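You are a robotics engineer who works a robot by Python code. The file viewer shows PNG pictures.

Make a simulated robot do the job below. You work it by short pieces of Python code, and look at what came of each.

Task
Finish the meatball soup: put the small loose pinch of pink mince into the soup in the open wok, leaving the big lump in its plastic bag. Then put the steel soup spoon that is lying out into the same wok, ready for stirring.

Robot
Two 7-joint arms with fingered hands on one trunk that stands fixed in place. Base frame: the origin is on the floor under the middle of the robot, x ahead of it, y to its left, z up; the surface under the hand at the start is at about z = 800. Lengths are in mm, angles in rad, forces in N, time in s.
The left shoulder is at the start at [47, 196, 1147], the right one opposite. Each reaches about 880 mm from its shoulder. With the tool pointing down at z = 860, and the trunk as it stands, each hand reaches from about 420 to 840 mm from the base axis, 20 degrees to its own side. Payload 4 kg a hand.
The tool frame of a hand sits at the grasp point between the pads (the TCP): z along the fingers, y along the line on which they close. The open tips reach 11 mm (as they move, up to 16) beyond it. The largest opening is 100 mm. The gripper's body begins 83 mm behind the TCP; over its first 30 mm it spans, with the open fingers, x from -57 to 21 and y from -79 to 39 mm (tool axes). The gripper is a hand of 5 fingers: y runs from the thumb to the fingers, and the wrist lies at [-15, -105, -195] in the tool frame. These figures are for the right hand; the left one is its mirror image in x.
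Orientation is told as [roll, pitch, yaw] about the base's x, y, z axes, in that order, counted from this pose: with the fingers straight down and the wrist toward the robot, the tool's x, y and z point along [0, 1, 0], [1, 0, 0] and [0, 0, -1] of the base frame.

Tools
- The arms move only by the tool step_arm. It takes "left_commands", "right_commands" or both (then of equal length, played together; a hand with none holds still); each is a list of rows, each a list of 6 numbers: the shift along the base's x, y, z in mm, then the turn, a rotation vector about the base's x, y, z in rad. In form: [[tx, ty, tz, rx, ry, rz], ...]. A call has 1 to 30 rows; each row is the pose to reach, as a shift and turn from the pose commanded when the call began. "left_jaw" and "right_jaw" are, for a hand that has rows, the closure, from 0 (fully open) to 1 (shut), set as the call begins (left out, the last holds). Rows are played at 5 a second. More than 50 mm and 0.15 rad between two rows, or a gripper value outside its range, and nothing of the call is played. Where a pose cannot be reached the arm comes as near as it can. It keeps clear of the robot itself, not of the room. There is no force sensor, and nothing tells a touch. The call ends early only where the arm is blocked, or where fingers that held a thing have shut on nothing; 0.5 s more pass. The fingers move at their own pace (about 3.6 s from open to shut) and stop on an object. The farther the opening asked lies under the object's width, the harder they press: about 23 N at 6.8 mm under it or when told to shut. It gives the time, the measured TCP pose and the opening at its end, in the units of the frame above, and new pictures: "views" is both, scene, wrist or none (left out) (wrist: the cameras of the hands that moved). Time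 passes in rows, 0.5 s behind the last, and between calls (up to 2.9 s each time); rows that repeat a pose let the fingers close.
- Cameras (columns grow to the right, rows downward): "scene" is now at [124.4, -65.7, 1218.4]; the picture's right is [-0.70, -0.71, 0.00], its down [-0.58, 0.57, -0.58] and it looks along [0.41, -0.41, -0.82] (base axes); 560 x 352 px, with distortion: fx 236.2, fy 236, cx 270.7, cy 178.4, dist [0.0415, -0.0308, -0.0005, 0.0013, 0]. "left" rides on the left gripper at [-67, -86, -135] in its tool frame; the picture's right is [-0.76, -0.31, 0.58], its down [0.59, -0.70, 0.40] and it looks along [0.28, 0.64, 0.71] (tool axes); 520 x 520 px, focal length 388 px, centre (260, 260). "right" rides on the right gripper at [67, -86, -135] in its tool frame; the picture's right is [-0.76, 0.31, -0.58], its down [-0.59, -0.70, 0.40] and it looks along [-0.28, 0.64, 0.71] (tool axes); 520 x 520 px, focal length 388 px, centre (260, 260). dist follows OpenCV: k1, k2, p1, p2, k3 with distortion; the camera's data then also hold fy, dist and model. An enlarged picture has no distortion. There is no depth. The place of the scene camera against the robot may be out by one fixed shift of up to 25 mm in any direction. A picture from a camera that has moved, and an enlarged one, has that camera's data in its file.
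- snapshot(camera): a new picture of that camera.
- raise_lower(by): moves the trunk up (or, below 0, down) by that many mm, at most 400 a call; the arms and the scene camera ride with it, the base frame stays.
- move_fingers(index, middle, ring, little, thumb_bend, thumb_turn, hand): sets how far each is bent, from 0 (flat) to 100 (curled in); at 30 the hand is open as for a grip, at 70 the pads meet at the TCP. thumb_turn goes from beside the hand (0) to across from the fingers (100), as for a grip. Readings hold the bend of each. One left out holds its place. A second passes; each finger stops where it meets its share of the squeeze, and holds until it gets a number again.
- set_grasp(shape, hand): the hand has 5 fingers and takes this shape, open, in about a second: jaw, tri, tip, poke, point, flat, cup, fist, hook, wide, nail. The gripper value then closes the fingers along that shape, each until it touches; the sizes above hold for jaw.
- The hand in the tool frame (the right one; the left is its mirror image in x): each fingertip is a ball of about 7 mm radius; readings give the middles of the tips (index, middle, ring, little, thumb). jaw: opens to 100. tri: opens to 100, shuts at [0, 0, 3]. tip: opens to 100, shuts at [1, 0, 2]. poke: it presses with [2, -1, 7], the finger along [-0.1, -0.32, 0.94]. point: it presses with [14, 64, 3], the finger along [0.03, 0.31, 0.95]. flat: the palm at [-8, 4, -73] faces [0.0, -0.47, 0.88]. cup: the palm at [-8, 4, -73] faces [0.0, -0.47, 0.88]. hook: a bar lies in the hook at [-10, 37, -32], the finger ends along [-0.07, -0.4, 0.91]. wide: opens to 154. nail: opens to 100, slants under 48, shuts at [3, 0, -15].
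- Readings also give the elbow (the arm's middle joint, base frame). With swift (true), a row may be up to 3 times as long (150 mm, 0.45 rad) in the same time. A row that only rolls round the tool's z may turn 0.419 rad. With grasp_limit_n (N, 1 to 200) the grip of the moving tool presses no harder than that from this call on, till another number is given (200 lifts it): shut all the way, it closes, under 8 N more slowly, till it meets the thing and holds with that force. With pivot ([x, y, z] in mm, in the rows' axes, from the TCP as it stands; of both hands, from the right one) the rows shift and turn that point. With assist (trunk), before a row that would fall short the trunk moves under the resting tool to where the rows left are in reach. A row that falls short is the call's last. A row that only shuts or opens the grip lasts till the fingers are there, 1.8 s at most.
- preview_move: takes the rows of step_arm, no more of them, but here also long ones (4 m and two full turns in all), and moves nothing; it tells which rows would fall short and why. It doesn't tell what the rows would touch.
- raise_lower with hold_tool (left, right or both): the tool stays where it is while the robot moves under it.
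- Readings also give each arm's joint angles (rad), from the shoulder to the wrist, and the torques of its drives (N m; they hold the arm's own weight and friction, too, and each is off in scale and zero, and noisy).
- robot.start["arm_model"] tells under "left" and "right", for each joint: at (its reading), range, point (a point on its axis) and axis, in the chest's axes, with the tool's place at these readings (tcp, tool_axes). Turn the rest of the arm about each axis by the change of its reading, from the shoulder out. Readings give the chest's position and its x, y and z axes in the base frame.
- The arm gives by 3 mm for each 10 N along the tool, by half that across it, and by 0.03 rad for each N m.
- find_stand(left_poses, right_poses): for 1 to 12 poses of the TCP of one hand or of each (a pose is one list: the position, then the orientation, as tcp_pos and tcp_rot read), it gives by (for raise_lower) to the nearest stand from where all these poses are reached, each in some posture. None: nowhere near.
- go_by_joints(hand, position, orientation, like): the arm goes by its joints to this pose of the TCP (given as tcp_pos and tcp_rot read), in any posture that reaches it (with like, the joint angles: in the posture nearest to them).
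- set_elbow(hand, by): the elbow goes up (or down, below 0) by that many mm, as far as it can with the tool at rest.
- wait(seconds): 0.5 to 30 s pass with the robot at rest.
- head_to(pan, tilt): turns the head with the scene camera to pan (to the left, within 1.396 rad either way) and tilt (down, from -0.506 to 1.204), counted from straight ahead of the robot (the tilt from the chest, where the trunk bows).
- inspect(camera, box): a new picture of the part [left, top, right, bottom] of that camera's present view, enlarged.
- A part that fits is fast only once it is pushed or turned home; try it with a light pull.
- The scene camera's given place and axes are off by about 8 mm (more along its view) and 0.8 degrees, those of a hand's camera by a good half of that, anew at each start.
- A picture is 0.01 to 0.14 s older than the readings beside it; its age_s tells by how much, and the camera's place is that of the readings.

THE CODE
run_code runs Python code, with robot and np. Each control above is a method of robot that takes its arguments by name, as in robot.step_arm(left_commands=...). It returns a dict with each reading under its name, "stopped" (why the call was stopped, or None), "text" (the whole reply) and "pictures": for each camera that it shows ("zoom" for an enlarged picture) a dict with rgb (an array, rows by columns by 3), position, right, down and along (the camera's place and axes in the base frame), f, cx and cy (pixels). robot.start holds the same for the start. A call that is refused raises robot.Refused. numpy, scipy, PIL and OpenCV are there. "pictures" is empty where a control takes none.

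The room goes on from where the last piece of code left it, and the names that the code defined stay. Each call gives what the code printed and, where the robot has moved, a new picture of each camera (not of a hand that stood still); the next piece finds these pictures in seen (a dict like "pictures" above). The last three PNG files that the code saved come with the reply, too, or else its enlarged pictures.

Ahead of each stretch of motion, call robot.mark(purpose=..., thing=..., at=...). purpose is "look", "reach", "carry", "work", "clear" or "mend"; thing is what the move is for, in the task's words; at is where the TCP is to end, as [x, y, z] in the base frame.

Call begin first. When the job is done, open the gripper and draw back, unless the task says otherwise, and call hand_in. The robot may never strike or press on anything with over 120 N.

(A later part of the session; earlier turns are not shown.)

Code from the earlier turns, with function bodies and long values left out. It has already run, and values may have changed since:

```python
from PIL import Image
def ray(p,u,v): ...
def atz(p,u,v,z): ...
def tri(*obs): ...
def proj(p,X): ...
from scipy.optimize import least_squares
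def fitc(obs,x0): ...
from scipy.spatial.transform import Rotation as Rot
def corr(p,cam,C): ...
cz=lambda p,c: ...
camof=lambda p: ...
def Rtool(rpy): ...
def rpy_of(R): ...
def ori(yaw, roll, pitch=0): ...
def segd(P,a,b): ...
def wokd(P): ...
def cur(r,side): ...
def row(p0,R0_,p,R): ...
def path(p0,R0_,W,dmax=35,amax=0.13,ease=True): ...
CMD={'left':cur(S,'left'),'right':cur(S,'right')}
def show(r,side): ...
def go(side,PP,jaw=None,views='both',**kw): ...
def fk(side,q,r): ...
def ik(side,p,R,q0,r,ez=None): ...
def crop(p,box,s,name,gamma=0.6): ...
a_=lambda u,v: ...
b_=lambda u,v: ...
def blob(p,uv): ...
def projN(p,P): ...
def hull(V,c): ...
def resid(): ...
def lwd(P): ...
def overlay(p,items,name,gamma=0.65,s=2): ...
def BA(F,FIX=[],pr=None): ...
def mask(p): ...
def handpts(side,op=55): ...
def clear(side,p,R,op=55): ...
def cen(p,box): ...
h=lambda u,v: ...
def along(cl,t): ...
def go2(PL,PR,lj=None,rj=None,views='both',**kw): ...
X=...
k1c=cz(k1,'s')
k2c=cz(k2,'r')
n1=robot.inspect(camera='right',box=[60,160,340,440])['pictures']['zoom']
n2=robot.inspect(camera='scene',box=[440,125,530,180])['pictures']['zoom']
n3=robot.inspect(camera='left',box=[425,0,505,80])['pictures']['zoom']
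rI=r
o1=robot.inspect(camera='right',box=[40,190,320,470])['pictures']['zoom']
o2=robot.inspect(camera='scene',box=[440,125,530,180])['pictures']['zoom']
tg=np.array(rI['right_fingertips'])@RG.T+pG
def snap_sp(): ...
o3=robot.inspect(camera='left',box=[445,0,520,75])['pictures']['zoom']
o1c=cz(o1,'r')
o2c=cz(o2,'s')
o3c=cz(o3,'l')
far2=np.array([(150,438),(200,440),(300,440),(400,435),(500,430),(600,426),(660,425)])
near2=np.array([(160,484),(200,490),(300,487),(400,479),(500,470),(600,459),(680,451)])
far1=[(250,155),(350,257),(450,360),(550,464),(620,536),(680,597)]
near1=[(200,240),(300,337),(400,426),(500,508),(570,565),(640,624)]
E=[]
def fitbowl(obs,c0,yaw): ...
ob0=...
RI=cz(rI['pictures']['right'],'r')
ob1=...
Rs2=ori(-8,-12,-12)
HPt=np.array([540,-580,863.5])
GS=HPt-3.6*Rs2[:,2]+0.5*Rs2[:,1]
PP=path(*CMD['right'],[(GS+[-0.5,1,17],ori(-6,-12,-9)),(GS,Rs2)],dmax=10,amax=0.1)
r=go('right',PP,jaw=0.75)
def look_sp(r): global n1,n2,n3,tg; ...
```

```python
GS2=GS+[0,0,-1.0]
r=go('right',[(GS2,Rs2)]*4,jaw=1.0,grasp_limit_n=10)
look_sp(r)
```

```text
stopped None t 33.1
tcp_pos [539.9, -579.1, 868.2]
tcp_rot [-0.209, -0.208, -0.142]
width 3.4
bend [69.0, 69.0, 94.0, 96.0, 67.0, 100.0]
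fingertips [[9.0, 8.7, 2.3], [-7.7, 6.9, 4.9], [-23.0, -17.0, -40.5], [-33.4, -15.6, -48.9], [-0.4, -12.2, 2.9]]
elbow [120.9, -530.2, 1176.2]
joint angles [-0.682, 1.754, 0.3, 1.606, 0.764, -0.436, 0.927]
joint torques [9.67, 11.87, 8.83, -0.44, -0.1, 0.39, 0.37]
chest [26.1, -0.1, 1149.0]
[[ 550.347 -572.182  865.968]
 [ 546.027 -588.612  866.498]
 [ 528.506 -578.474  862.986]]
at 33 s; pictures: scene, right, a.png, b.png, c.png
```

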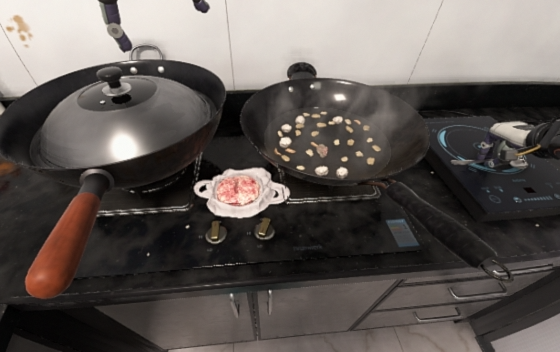

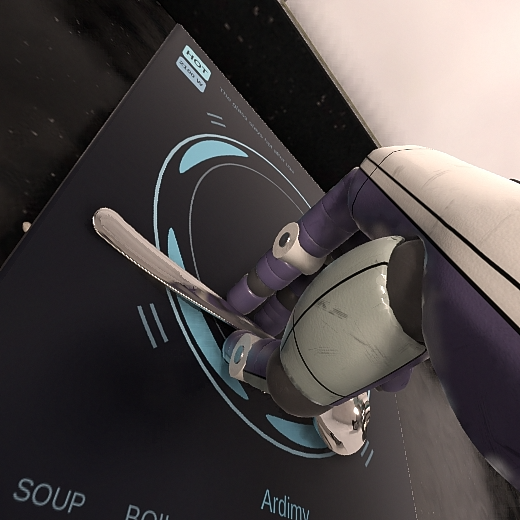

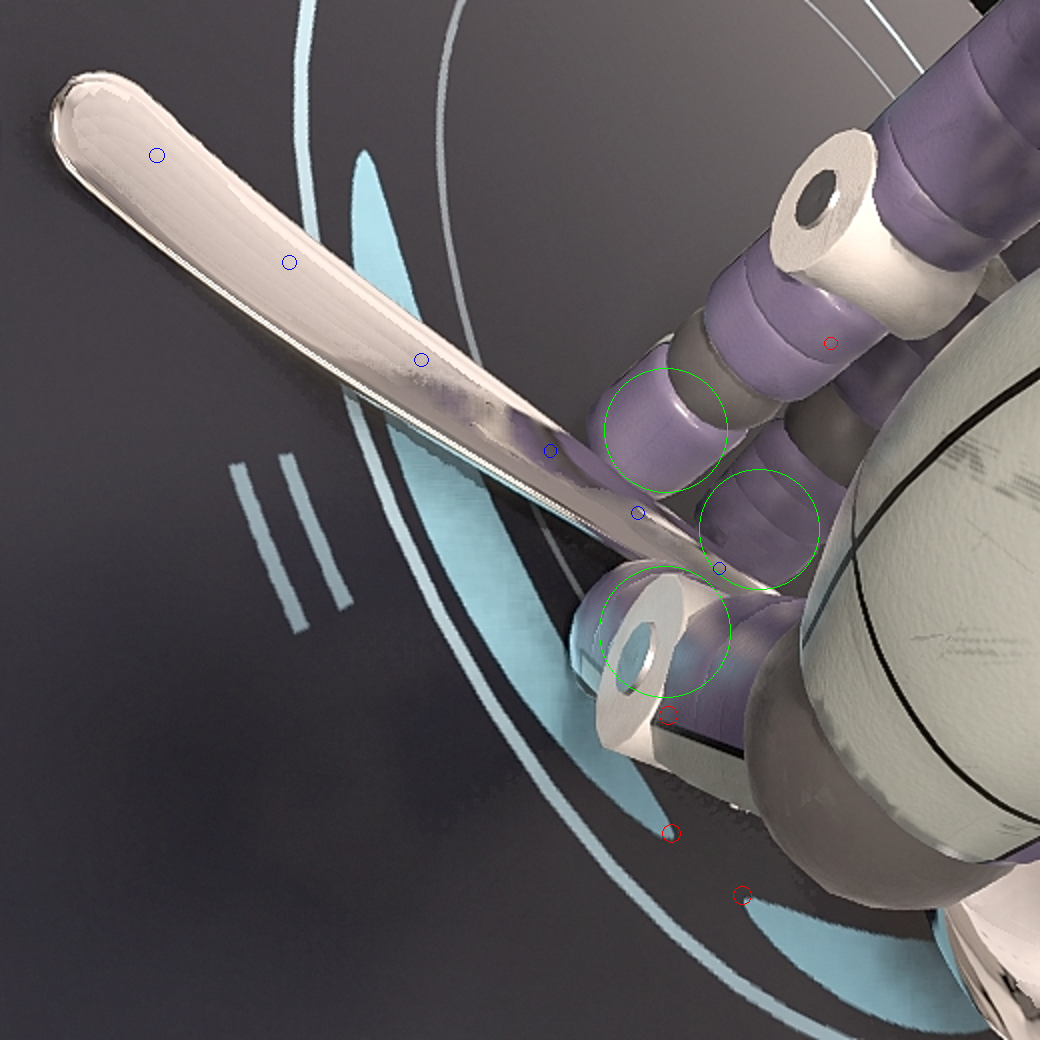

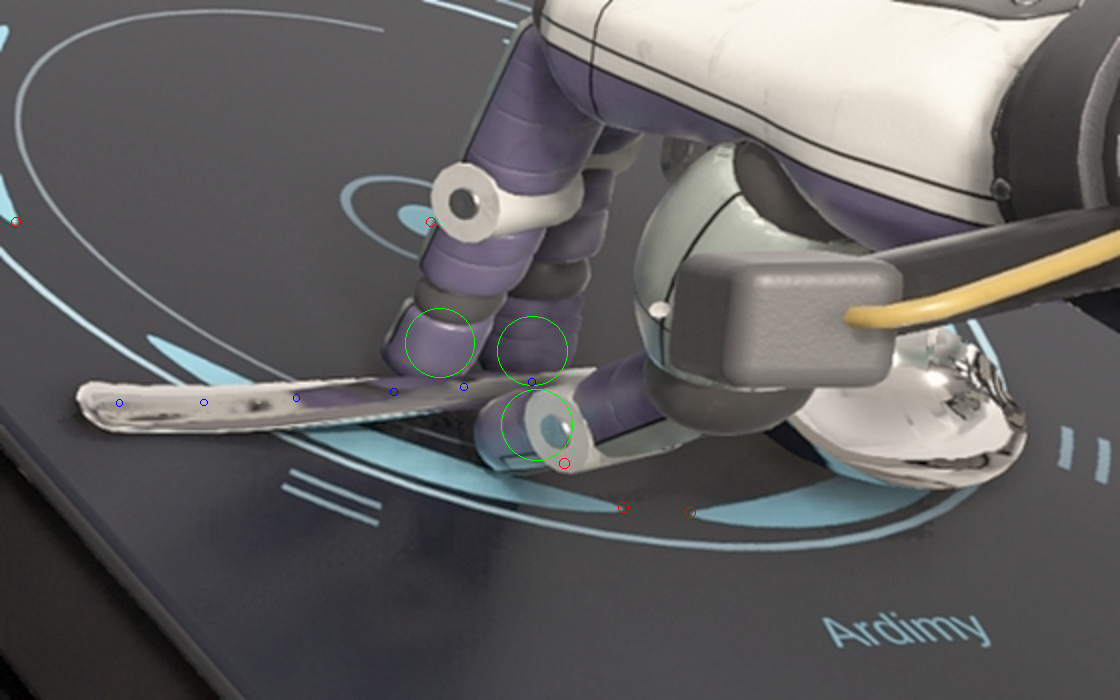

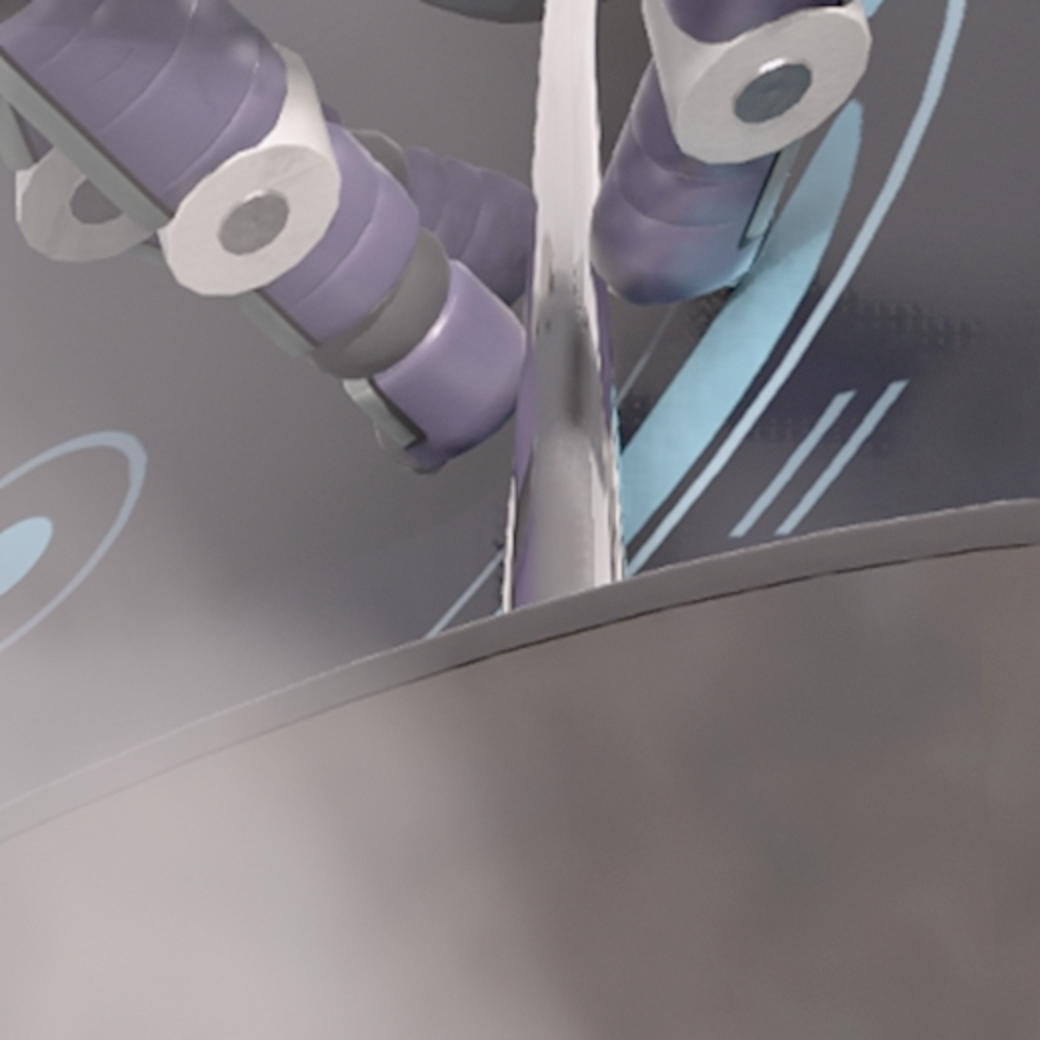

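```python
rJ=r
robot.mark(purpose='carry',thing='steel soup spoon',at=[548,-80,922])
r=go('right',[(GS2+[0,0,dz],Rs2) for dz in (5,13,22,32,40)])
rK=r
t1=robot.inspect(camera='scene',box=[455,110,560,180])['pictures']['zoom'];overlay(t1,[],'a.png',gamma=0.75)
t2=robot.inspect(camera='right',box=[70,170,400,500])['pictures']['zoom'];overlay(t2,[],'b.png',gamma=0.75)
```

```text
stopped None t 34.5
tcp_pos [539.3, -579.7, 906.5]
tcp_rot [-0.208, -0.206, -0.144]
width 0.1
bend [71.0, 72.0, 100.0, 100.0, 72.0, 100.0]
fingertips [[7.6, 4.0, 1.0], [-8.4, 2.0, 3.8], [-22.9, -18.9, -52.9], [-32.0, -16.5, -62.5], [1.3, -4.6, 0.3]]
elbow [97.9, -535.7, 1178.1]
joint angles [-0.459, 1.705, 0.222, 1.641, 0.932, -0.538, 0.705]
joint torques [9.45, 15.59, 10.59, -0.51, -0.22, 0.71, 0.4]
chest [26.2, -0.2, 1149.0]
at 35 s; pictures: scene, right, a.png, b.png
```

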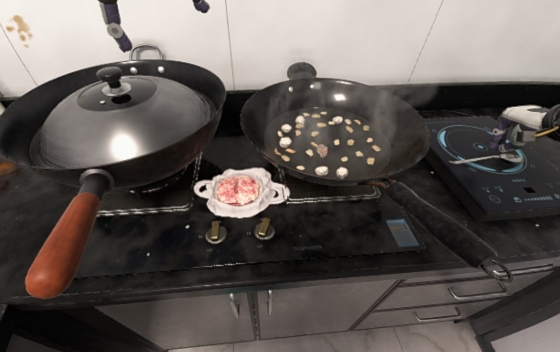

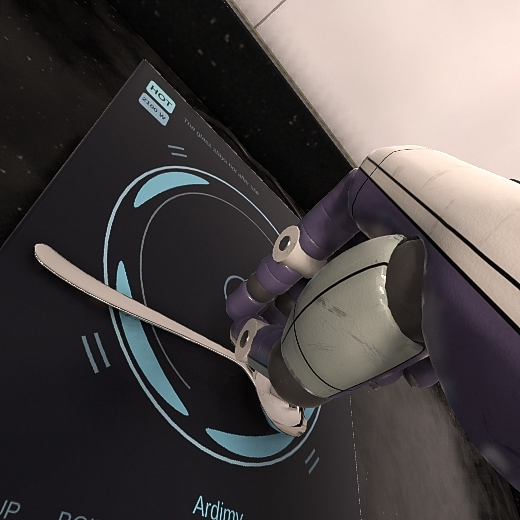

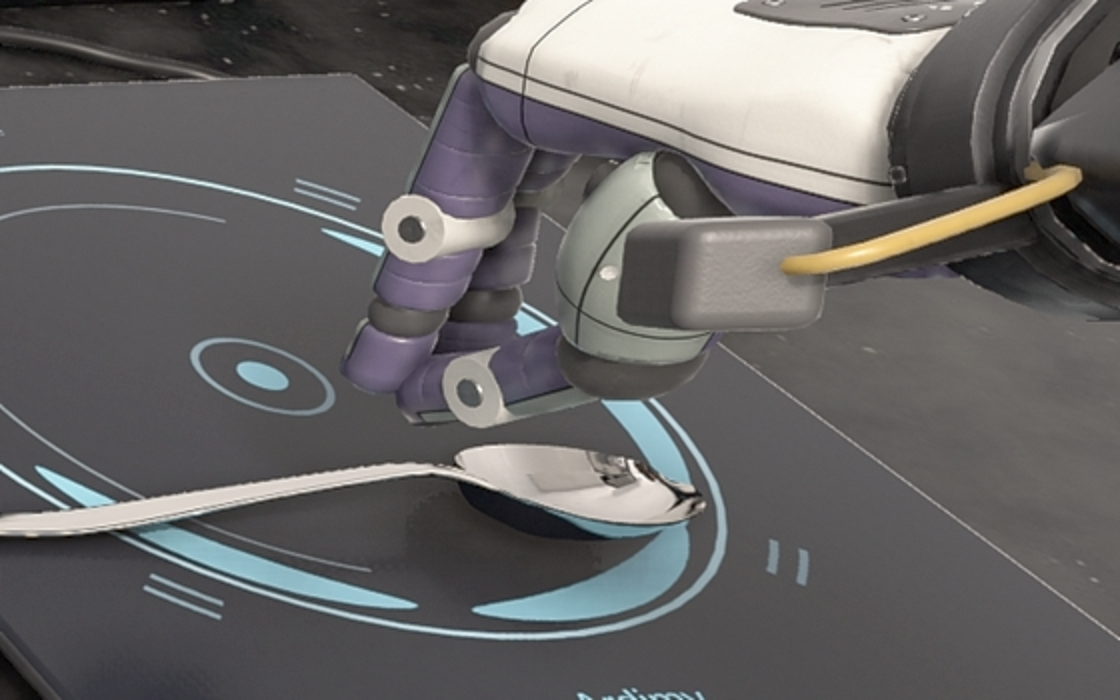

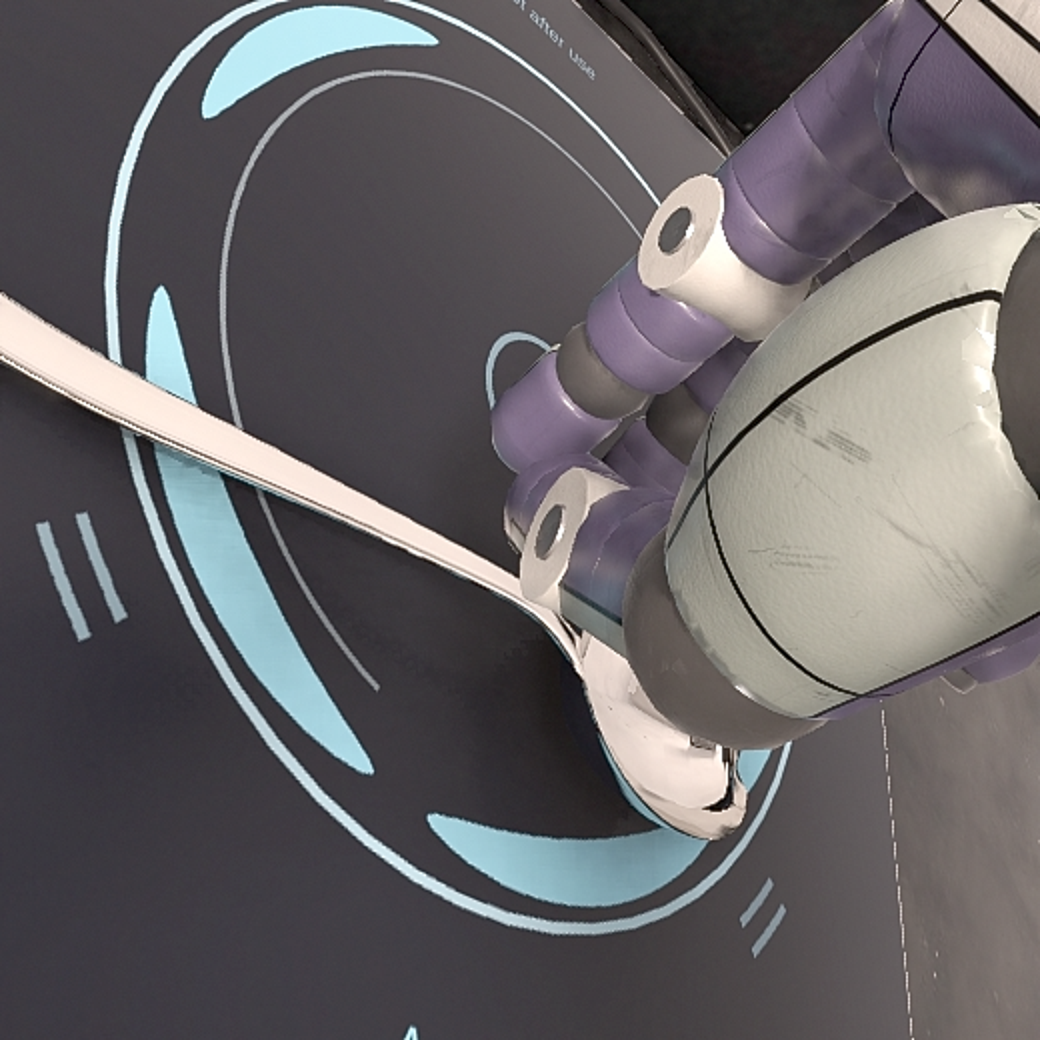

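```python
t1=robot.inspect(camera='scene',box=[440,130,530,185])['pictures']['zoom']
t2=robot.inspect(camera='right',box=[20,170,320,470])['pictures']['zoom']
t3=robot.inspect(camera='left',box=[445,0,520,75])['pictures']['zoom']
it=[(X[n],1,'red') for n in ('arcA','arcB','arcC','arcD','centre')]
overlay(cz(t1,'s'),it,'a.png',gamma=0.75);overlay(cz(t2,'r'),it,'b.png',gamma=0.75);overlay(cz(t3,'l'),it,'c.png',gamma=0.75)
```

```text
at 35 s; pictures: a.png, b.png, c.png
```

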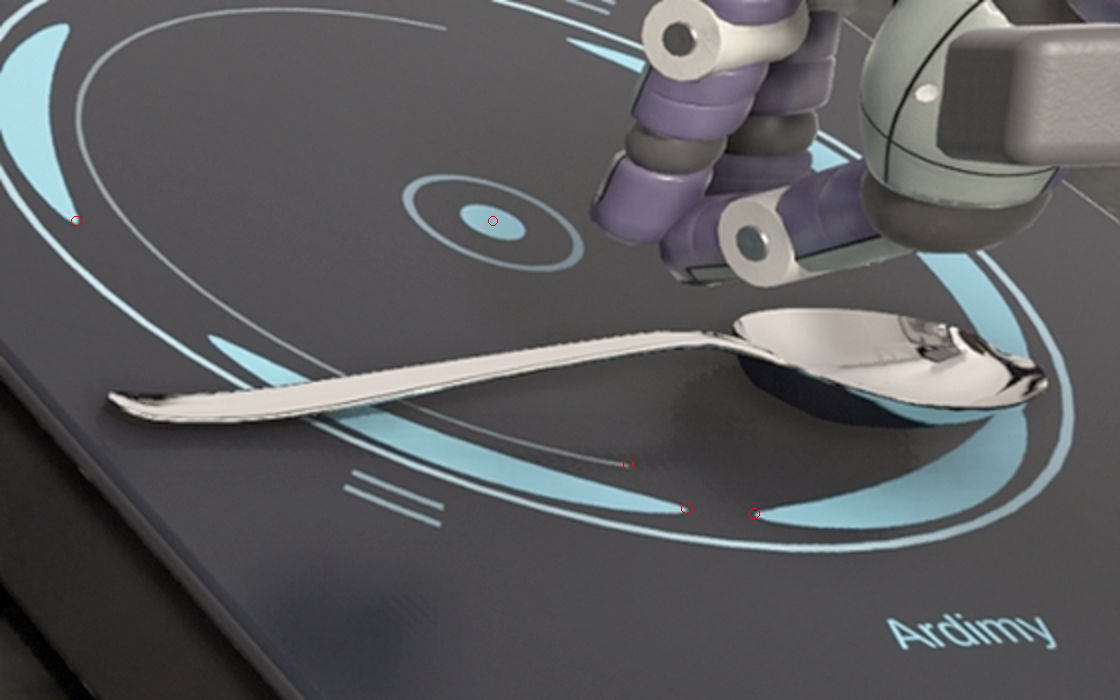

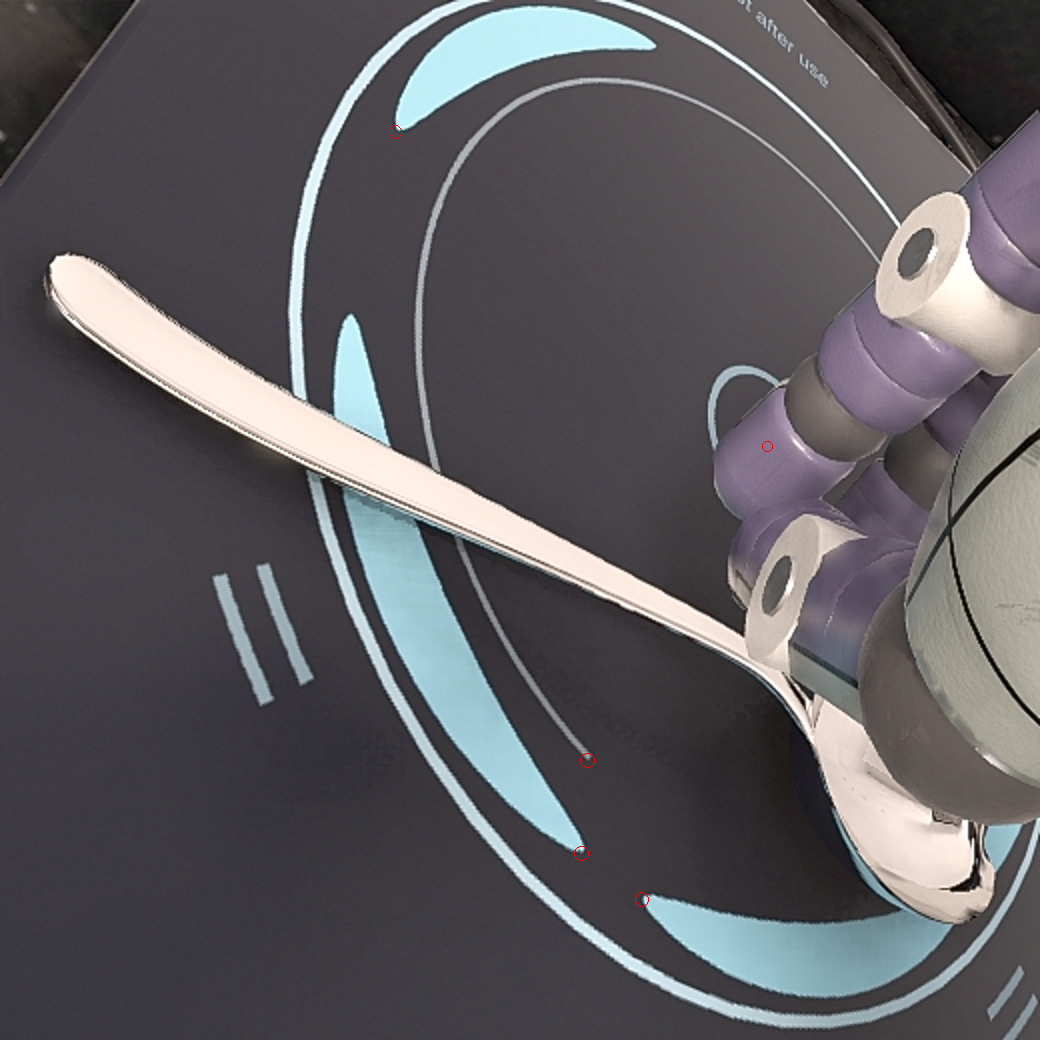

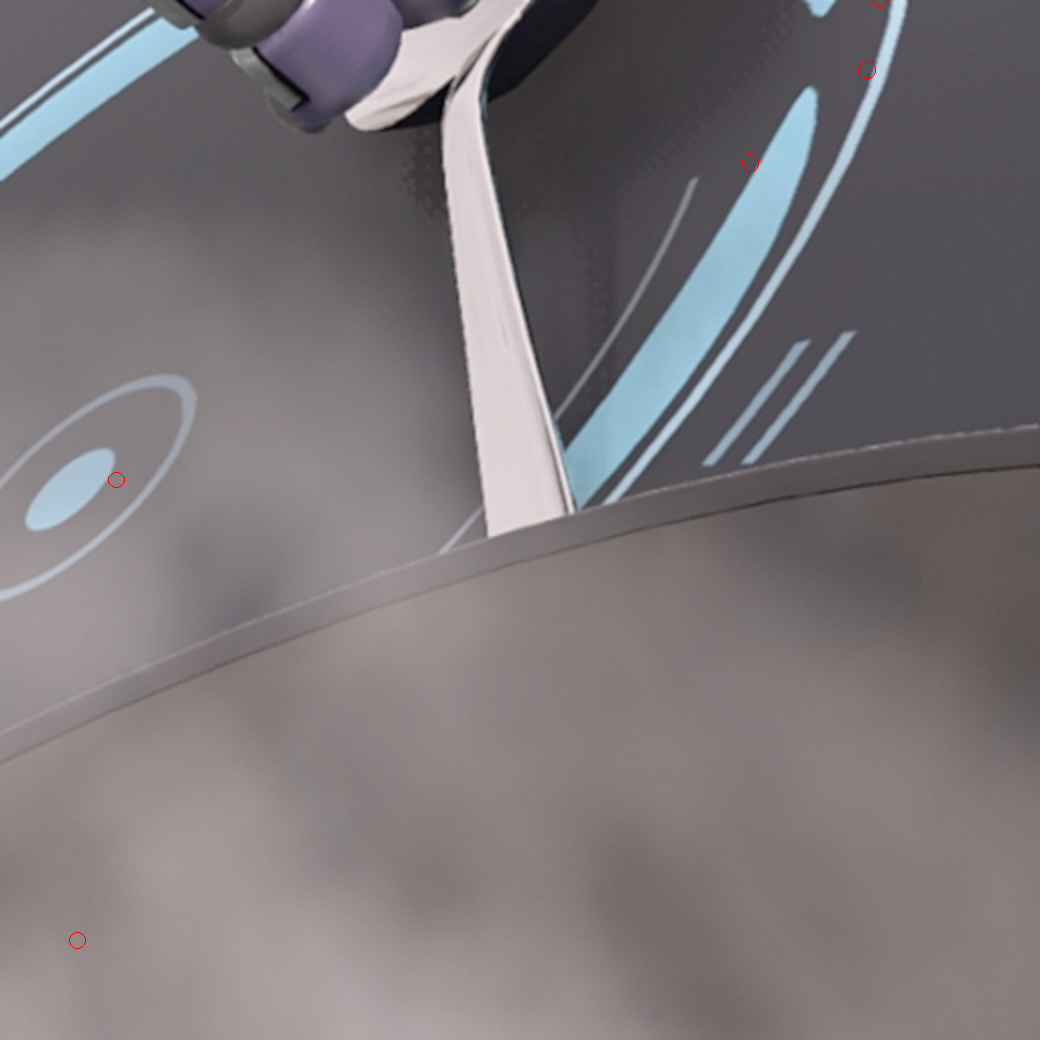

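```python
t1c=cz(t1,'s');t2c=cz(t2,'r');t3c=cz(t3,'l')
t3c['cx']-=26;t3c['cy']+=7
print('end',tri((t2c,*h(52,265)),(t1c,*h(109,398))))
print('arcC',tri((t2c,*h(589,758)),(t1c,*h(628,465)),(t3c,*h(696,178))),'arcA',tri((t2c,*h(584,851)),(t1c,*h(688,510)),(t3c,*h(812,86))))
clS=np.array([(109,398),(200,407),(300,399),(400,382),(500,366),(600,349),(660,340),(700,340),(740,346)])
clL=np.array([(532,520),(512,400),(495,300),(477,200),(466,130),(470,85)])
HL=[]
for uv in [(200,385),(300,435),(400,482),(500,528),(600,576),(650,602),(700,627),(740,650)]:
    b=min([tri((t2c,*h(*uv)),(t1c,*h(*along(clS,t)))) for t in np.linspace(0,8,500)],key=lambda a:a[1][0])
    c=min([tri((t2c,*h(*uv)),(t3c,*h(*along(clL,t)))) for t in np.linspace(0,5,500)],key=lambda a:a[1][0])
    HL.append(b[0]);print(np.round(b[0],1),np.round(c[0],1),c[1])
ob=[(t1c,*h(*p)) for p in [(734,325),(760,311),(820,308),(890,314),(960,328),(1020,356),(1047,382),(1030,402),(980,410),(920,405),(860,390),(800,367)]]+[(t2c,*h(*p)) for p in [(817,750),(835,815),(870,872),(920,912),(960,923),(990,900),(990,865)]]
print(fitbowl(ob,[545,-652,866],np.radians(-3)))
```

```text
end (array([ 550.743, -494.43 ,  855.772]), [0.0, 0.0])
arcC (array([ 527.255, -590.896,  852.755]), [0.2, 0.2, 0.1]) arcA (array([ 514.462, -593.672,  852.41 ]), [0.3, 0.3, 0.1])
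[ 546.4 -516.1  856.4] [ 539.3 -512.9  870.5] [2.3, 2.3]
[ 549.  -531.3  854.2] [ 544.  -528.4  862.5] [0.7, 0.7]
[ 550.9 -547.3  854.1] [ 545.4 -543.6  861.7] [0.0, 0.0]
[ 551.9 -564.   855.8] [ 544.7 -558.1  865.6] [0.0, 0.0]
[ 551.8 -581.5  858.7] [ 544.2 -574.1  868.9] [0.0, 0.0]
[ 550.1 -589.5  862. ] [ 544.3 -583.3  869.7] [0.0, 0.0]
[ 549.3 -598.3  864.4] [ 544.  -592.3  871.3] [0.0, 0.0]
[ 547.9 -605.4  866.6] [ 543.6 -600.1  872.2] [0.0, 0.0]
(array([ 541.105, -649.707,  865.694]), array([-1.145, 12.881]), array([22.1  , 24.333]), array([ 1.4, -0.1, -1.5, -0.4,  1.6,  0.1, -0.2, -0.3,  0.7,  0.9, -0.4,
       -1.7, -0.6,  0.4,  0.6, -0.7, -0.7, -0. , -0.8, -1. , -0.8]))
at 35 s; pictures: none, as the robot has not moved
```

```python
for uv in [(400,382),(450,374),(500,366),(550,357),(600,349),(660,340),(700,340)]:
    c=min([tri((t1c,*h(*uv)),(t3c,*h(*along(clL,t)))) for t in np.linspace(0,5,500)],key=lambda a:a[1][0]);print(np.round(c[0],1),c[1])
# previous pose, same method, for comparison
o3c=cz(o3,'l');o3c['cx']-=26;o3c['cy']+=7
clo=np.array([(546,520),(548,400),(550,300),(552,200),(553,50)])
for uv in [(500,460),(560,516),(620,572),(660,610)]:
    c=min([tri((o1c,*h(*uv)),(o3c,*h(*along(clo,t)))) for t in np.linspace(0,4,500)],key=lambda a:a[1][0]);print(np.round(c[0],1),c[1])
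pG,RG=cur(rK,'right');tg=np.array(rK['right_fingertips'])@RG.T+pG
print(tg[0],tri((t2c,*h(765,478)),(t1c,*h(632,206)),(t3c,*h(340,62))))
```

```text
[ 546.  -550.6  860.7] [0.0, 0.0]
[ 545.8 -560.   862.3] [0.0, 0.0]
[ 545.5 -569.4  864.1] [0.0, 0.0]
[ 545.2 -578.4  866.2] [0.0, 0.0]
[ 545.  -587.8  867.9] [0.0, 0.0]
[ 544.7 -599.2  869.7] [0.0, 0.0]
[ 544.4 -607.7  869.5] [0.0, 0.0]
[ 538.3 -552.   869.7] [0.0, 0.0]
[ 537.3 -562.2  870.4] [0.0, 0.0]
[ 536.2 -572.7  871. ] [0.0, 0.0]
[ 536.1 -580.8  870.3] [0.0, 0.0]
[ 544.728 -573.182  904.824] (array([ 545.041, -570.097,  903.653]), [0.9, 1.2, 1.1])
at 35 s; pictures: none, as the robot has not moved
```

```python
Rs3=ori(-2.5,-10,6)
GS3=np.array([545.3,-590,867.5])
robot.mark(purpose='mend',thing='steel soup spoon',at=GS3.tolist())
PP=path(*CMD['right'],[(GS3+[-0.5,2,25],ori(-4,-10.5,1)),(GS3,Rs3)],dmax=10,amax=0.09)
for p,R in PP: print(np.round(p,1),np.round(p+R@[0,-19,3],1),np.round(p+R@[9,19,4.5],1))
r=go('right',PP,jaw=0.75)
E=[np.array(p) for p in ([546,-550.6,860.7],[545.8,-560,862.3],[545.5,-569.4,864.1],[545.2,-578.4,866.2],[545,-587.8,867.9],[544.7,-599.2,869.7])]*2
look_sp(r)
```

```text
[ 540.5 -580.4  904.9] [ 522.5 -578.6  898.6] [ 561.2 -575.2  902.3]
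[ 541.9 -582.8  902.4] [ 523.5 -581.2  897. ] [ 562.3 -577.2  898.7]
[ 543.5 -585.6  898.4] [ 524.8 -584.4  894.3] [ 563.5 -579.5  893.4]
[ 544.7 -587.8  893.1] [ 525.7 -587.   890.3] [ 564.2 -581.2  886.8]
[ 545.3 -589.1  886. ] [ 526.2 -588.5  883.9] [ 564.5 -582.3  879.1]
[ 545.4 -589.8  877.6] [ 526.3 -589.3  876. ] [ 564.4 -582.7  870.2]
[ 545.4 -589.9  870.7] [ 526.2 -589.6  869.6] [ 564.1 -582.7  863. ]
[ 545.3 -590.   867.5] [ 526.1 -589.7  866.5] [ 563.9 -582.7  859.6]
stopped None t 36.5
tcp_pos [544.6, -589.9, 867.2]
tcp_rot [-0.178, 0.102, -0.047]
width 24.9
bend [59.0, 60.0, 94.0, 96.0, 60.0, 100.0]
fingertips [[9.6, 19.4, 4.2], [-8.4, 20.2, 4.3], [-24.4, -17.0, -40.6], [-34.0, -16.1, -49.5], [-0.1, -20.7, 2.7]]
elbow [182.9, -507.8, 1211.8]
joint angles [-0.831, 1.984, 0.342, 1.316, 1.799, -0.517, 0.024]
joint torques [13.43, 10.24, 8.28, -2.06, 0.04, 0.79, 0.35]
chest [26.3, -0.2, 1149.0]
[[ 563.694 -582.084  859.422]
 [ 563.969 -599.85   862.413]
 [ 523.735 -589.496  866.682]]
at 36 s; pictures: scene, right, a.png, b.png, c.png
```

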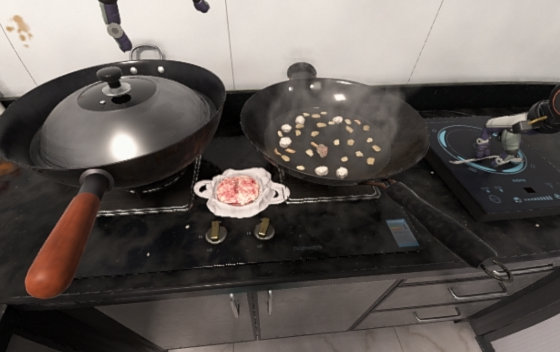

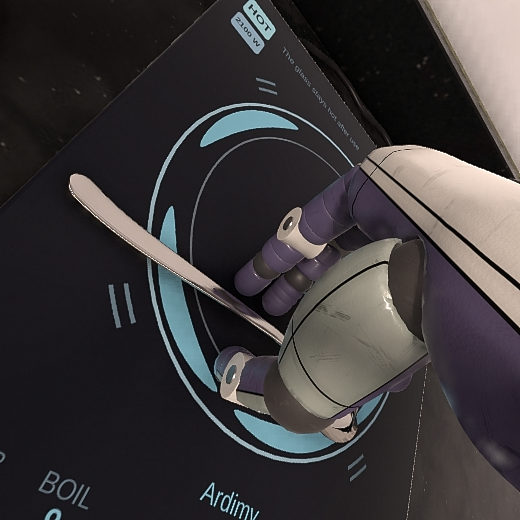

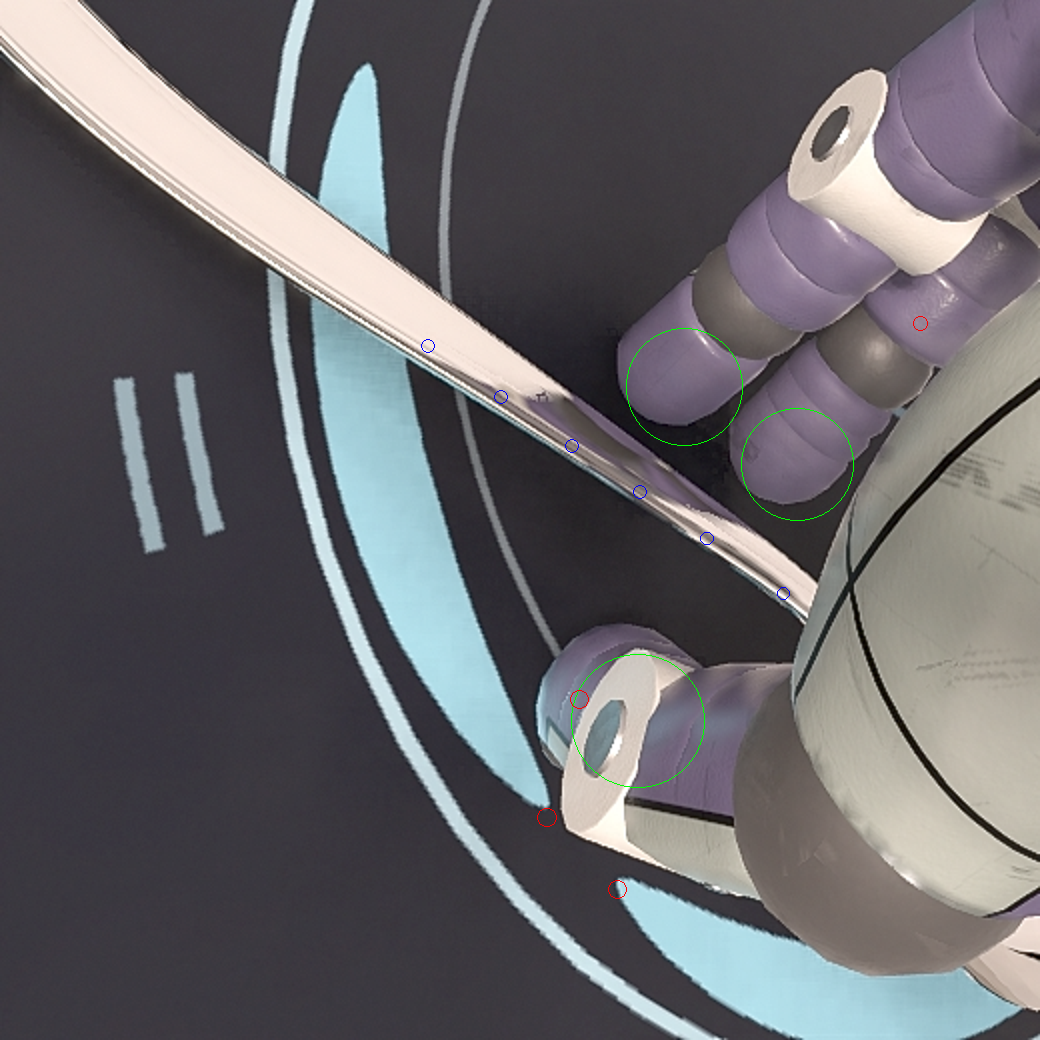

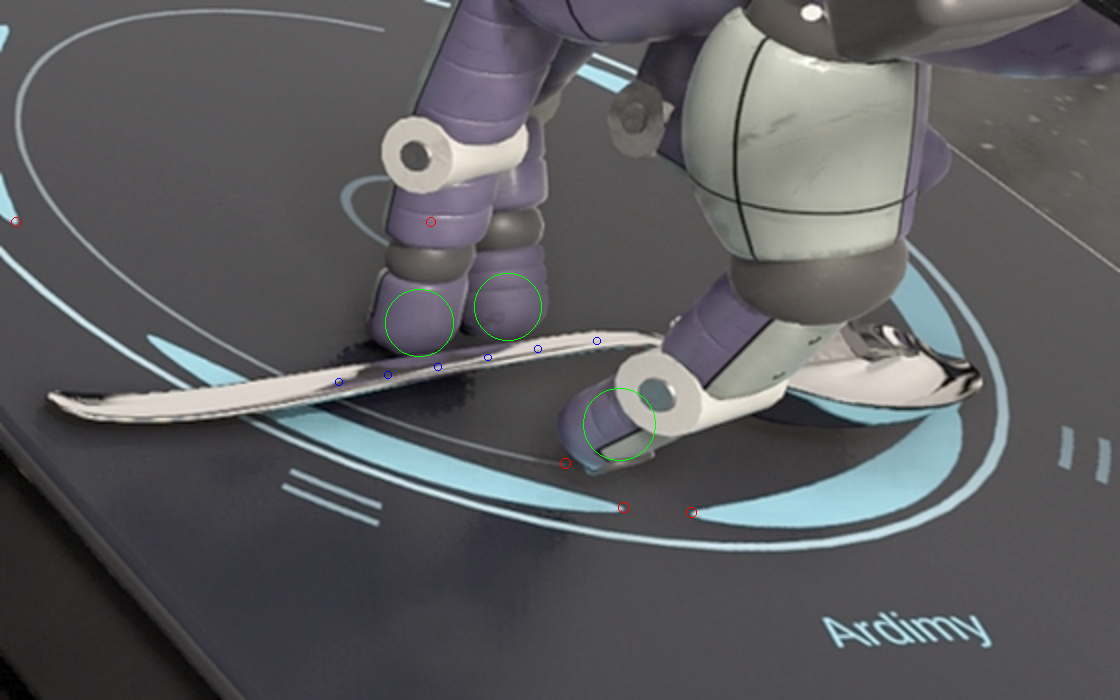

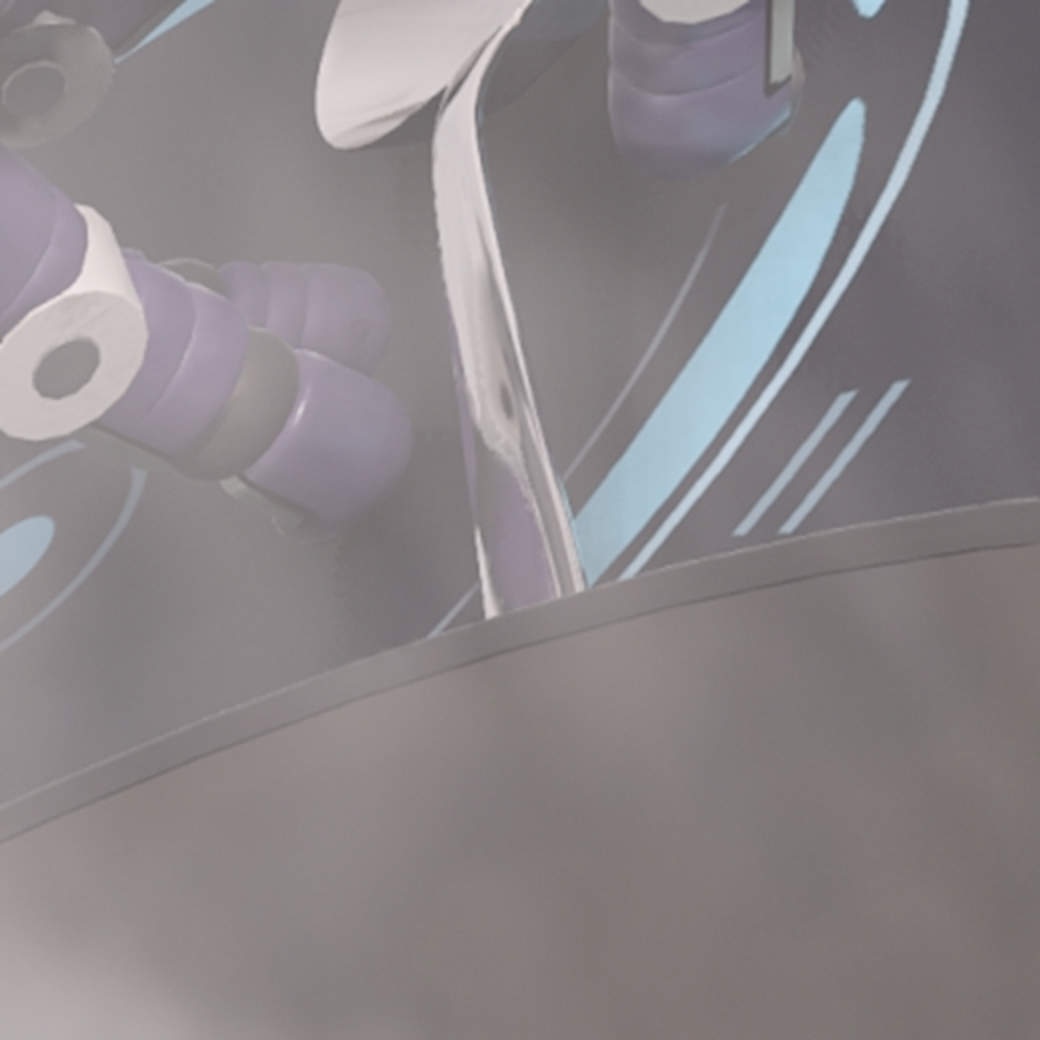

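```python
GS4=GS3+[0.8,0,0.7]
r=go('right',[(GS4,Rs3)]*8,jaw=1.0,grasp_limit_n=6)
look_sp(r)
```

```text
stopped None t 39.2
tcp_pos [543.8, -589.9, 868.6]
tcp_rot [-0.178, 0.102, -0.047]
width 4.8
bend [69.0, 71.0, 100.0, 100.0, 72.0, 100.0]
fingertips [[8.0, 11.0, 3.6], [-8.7, 3.9, 3.6], [-23.1, -20.2, -55.4], [-31.4, -17.1, -62.8], [1.2, -3.6, 1.3]]
elbow [182.9, -507.8, 1211.8]
joint angles [-0.829, 1.986, 0.344, 1.316, 1.799, -0.518, 0.023]
joint torques [14.01, 10.83, 8.67, -2.15, 0.09, 0.8, 0.35]
chest [26.2, -0.3, 1149.0]
[[ 554.566 -583.162  862.546]
 [ 547.04  -599.262  866.211]
 [ 540.116 -588.775  867.482]]
at 39 s; pictures: scene, right, a.png, b.png, c.png
```

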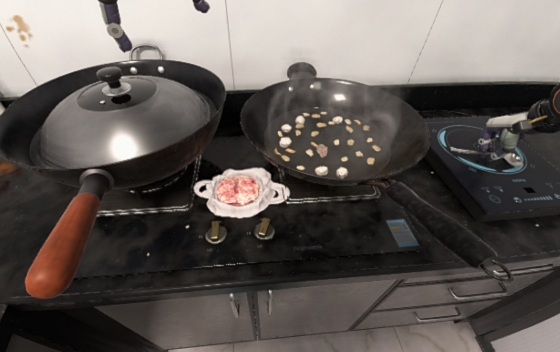

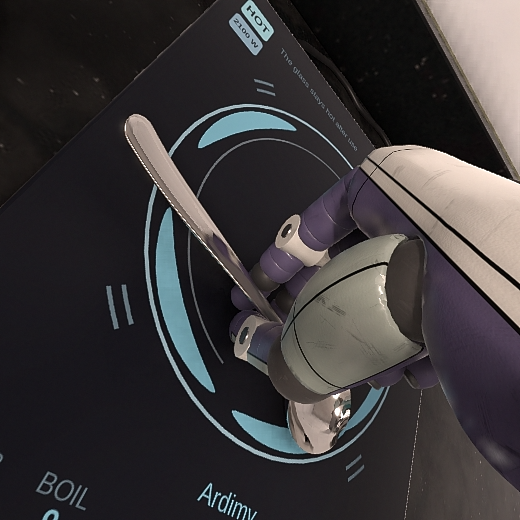

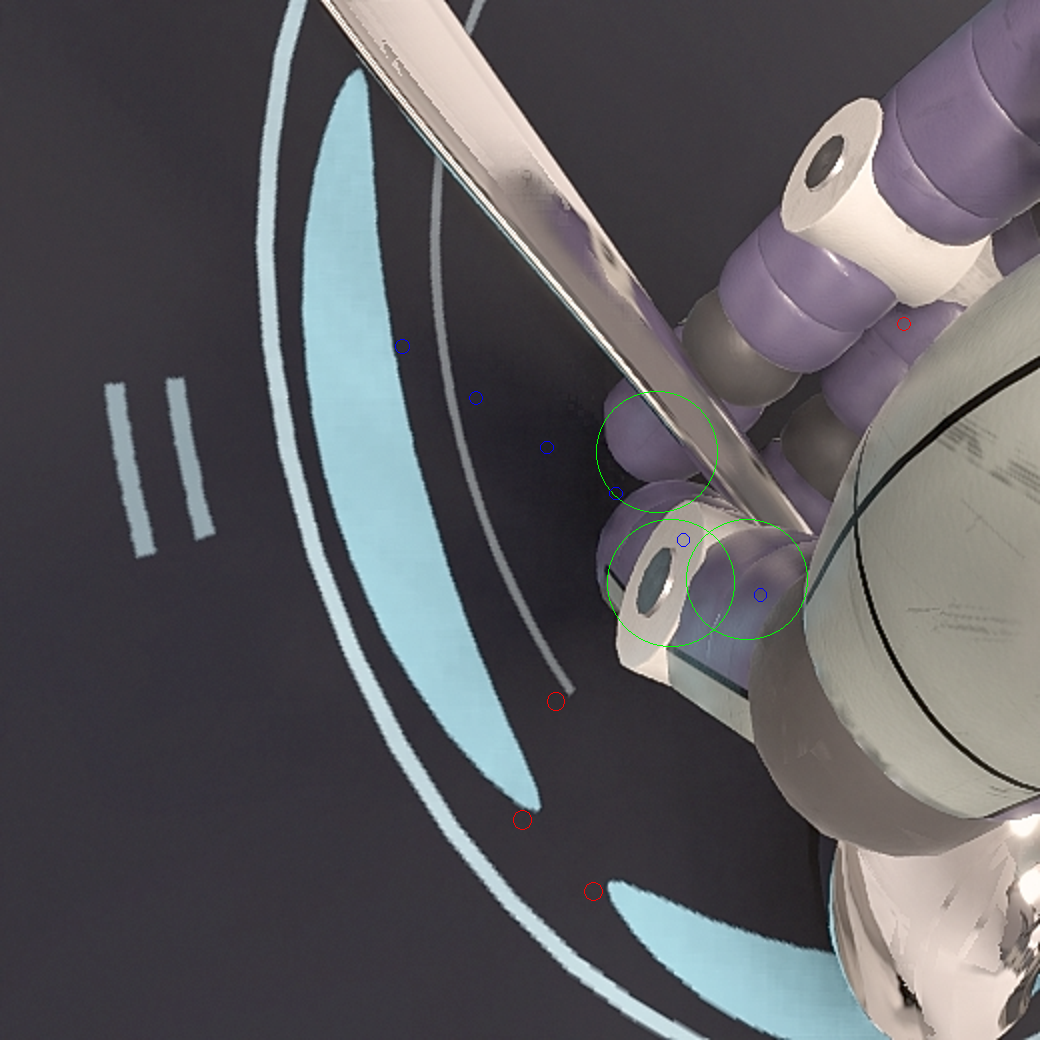

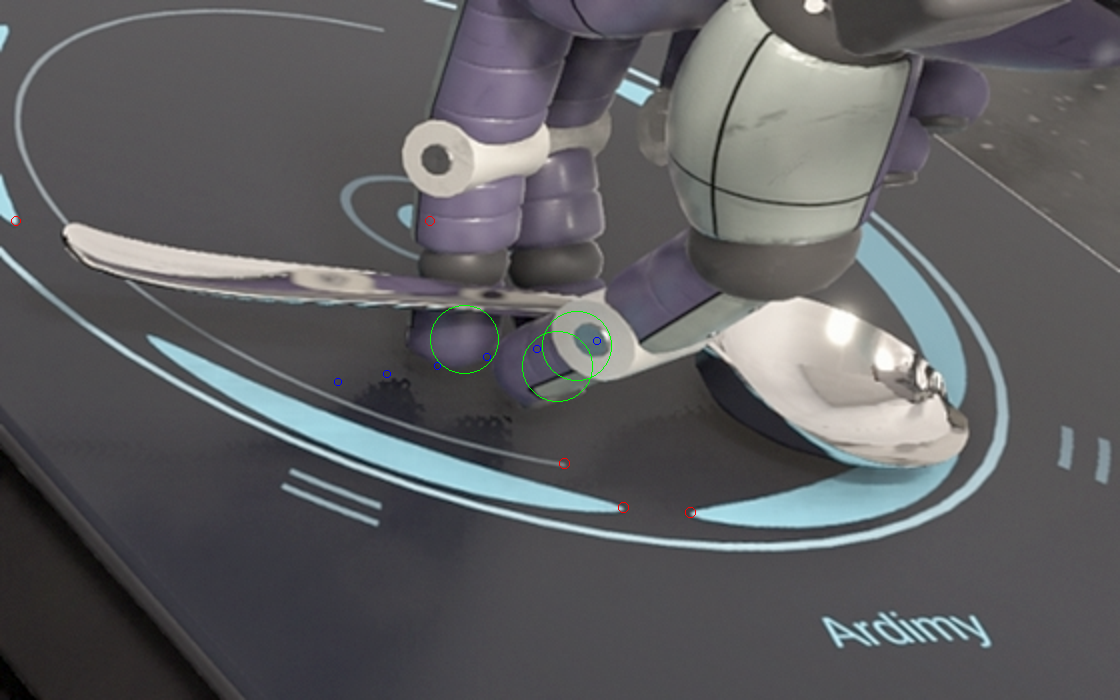

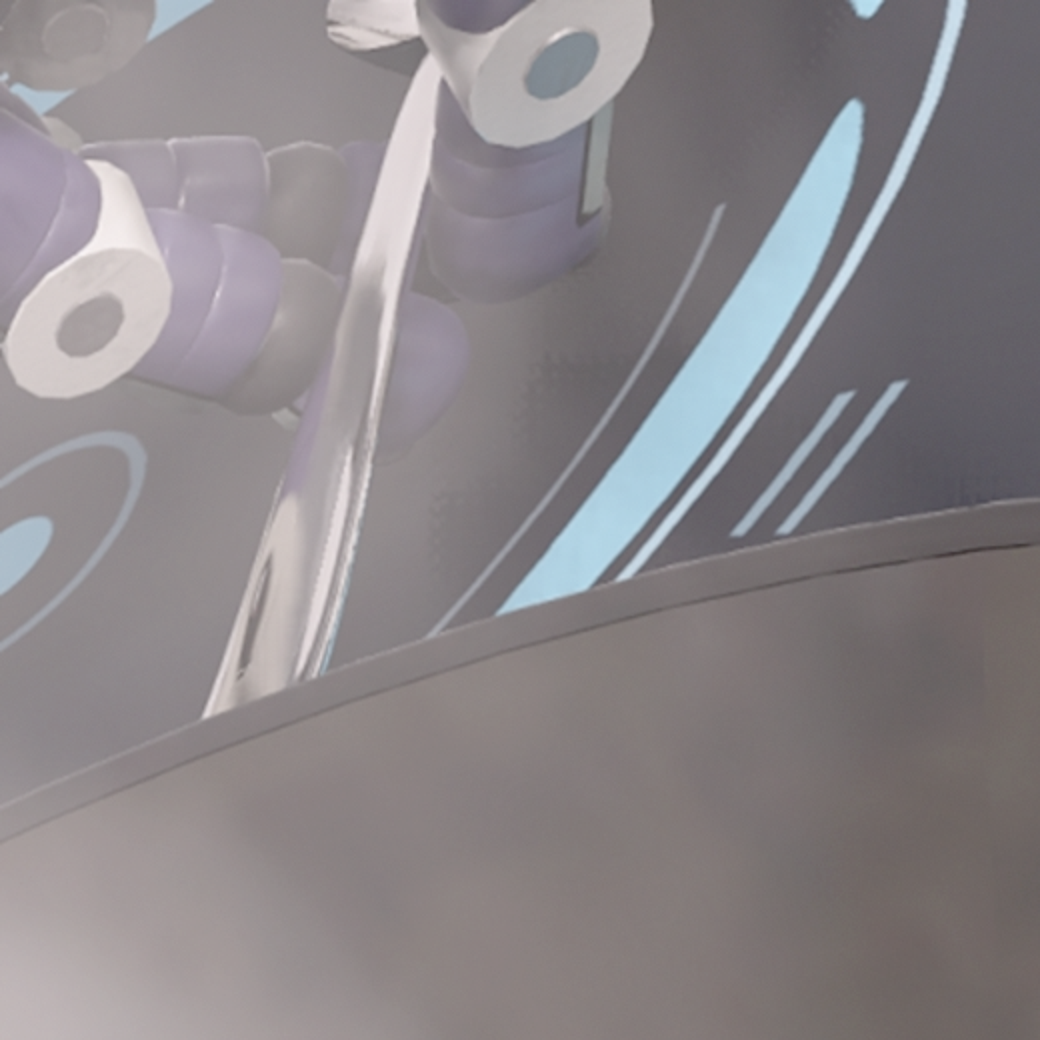

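```python
rL=r;Rbefore=r['pictures']['right']
robot.mark(purpose='carry',thing='steel soup spoon',at=[555,-90,910])
r=go('right',[(GS4+[0,0,dz],Rs3) for dz in (3,8,14,21,28)])
rM=r
a=Image.fromarray(np.hstack([Rbefore['rgb'],r['pictures']['right']['rgb']]));a.save('a.png')
t1=robot.inspect(camera='scene',box=[445,112,545,174])['pictures']['zoom'];overlay(t1,[],'b.png',gamma=0.75)
t3=robot.inspect(camera='left',box=[425,0,505,80])['pictures']['zoom'];overlay(t3,[],'c.png',gamma=0.75)
```

```text
stopped None t 40.7
tcp_pos [544.8, -590.0, 897.8]
tcp_rot [-0.178, 0.101, -0.046]
width 0.2
bend [68.0, 71.0, 94.0, 96.0, 70.0, 100.0]
fingertips [[8.9, 10.6, 3.1], [-9.3, 4.8, 4.2], [-23.7, -17.6, -41.1], [-33.2, -15.9, -48.3], [1.1, -5.2, 4.6]]
elbow [172.1, -509.4, 1223.5]
joint angles [-0.742, 1.97, 0.333, 1.333, 1.787, -0.59, 0.014]
joint torques [13.01, 12.85, 9.05, -2.66, 0.17, 0.79, 0.3]
chest [26.2, -0.2, 1149.0]
at 41 s; pictures: scene, right, a.png, b.png, c.png
```

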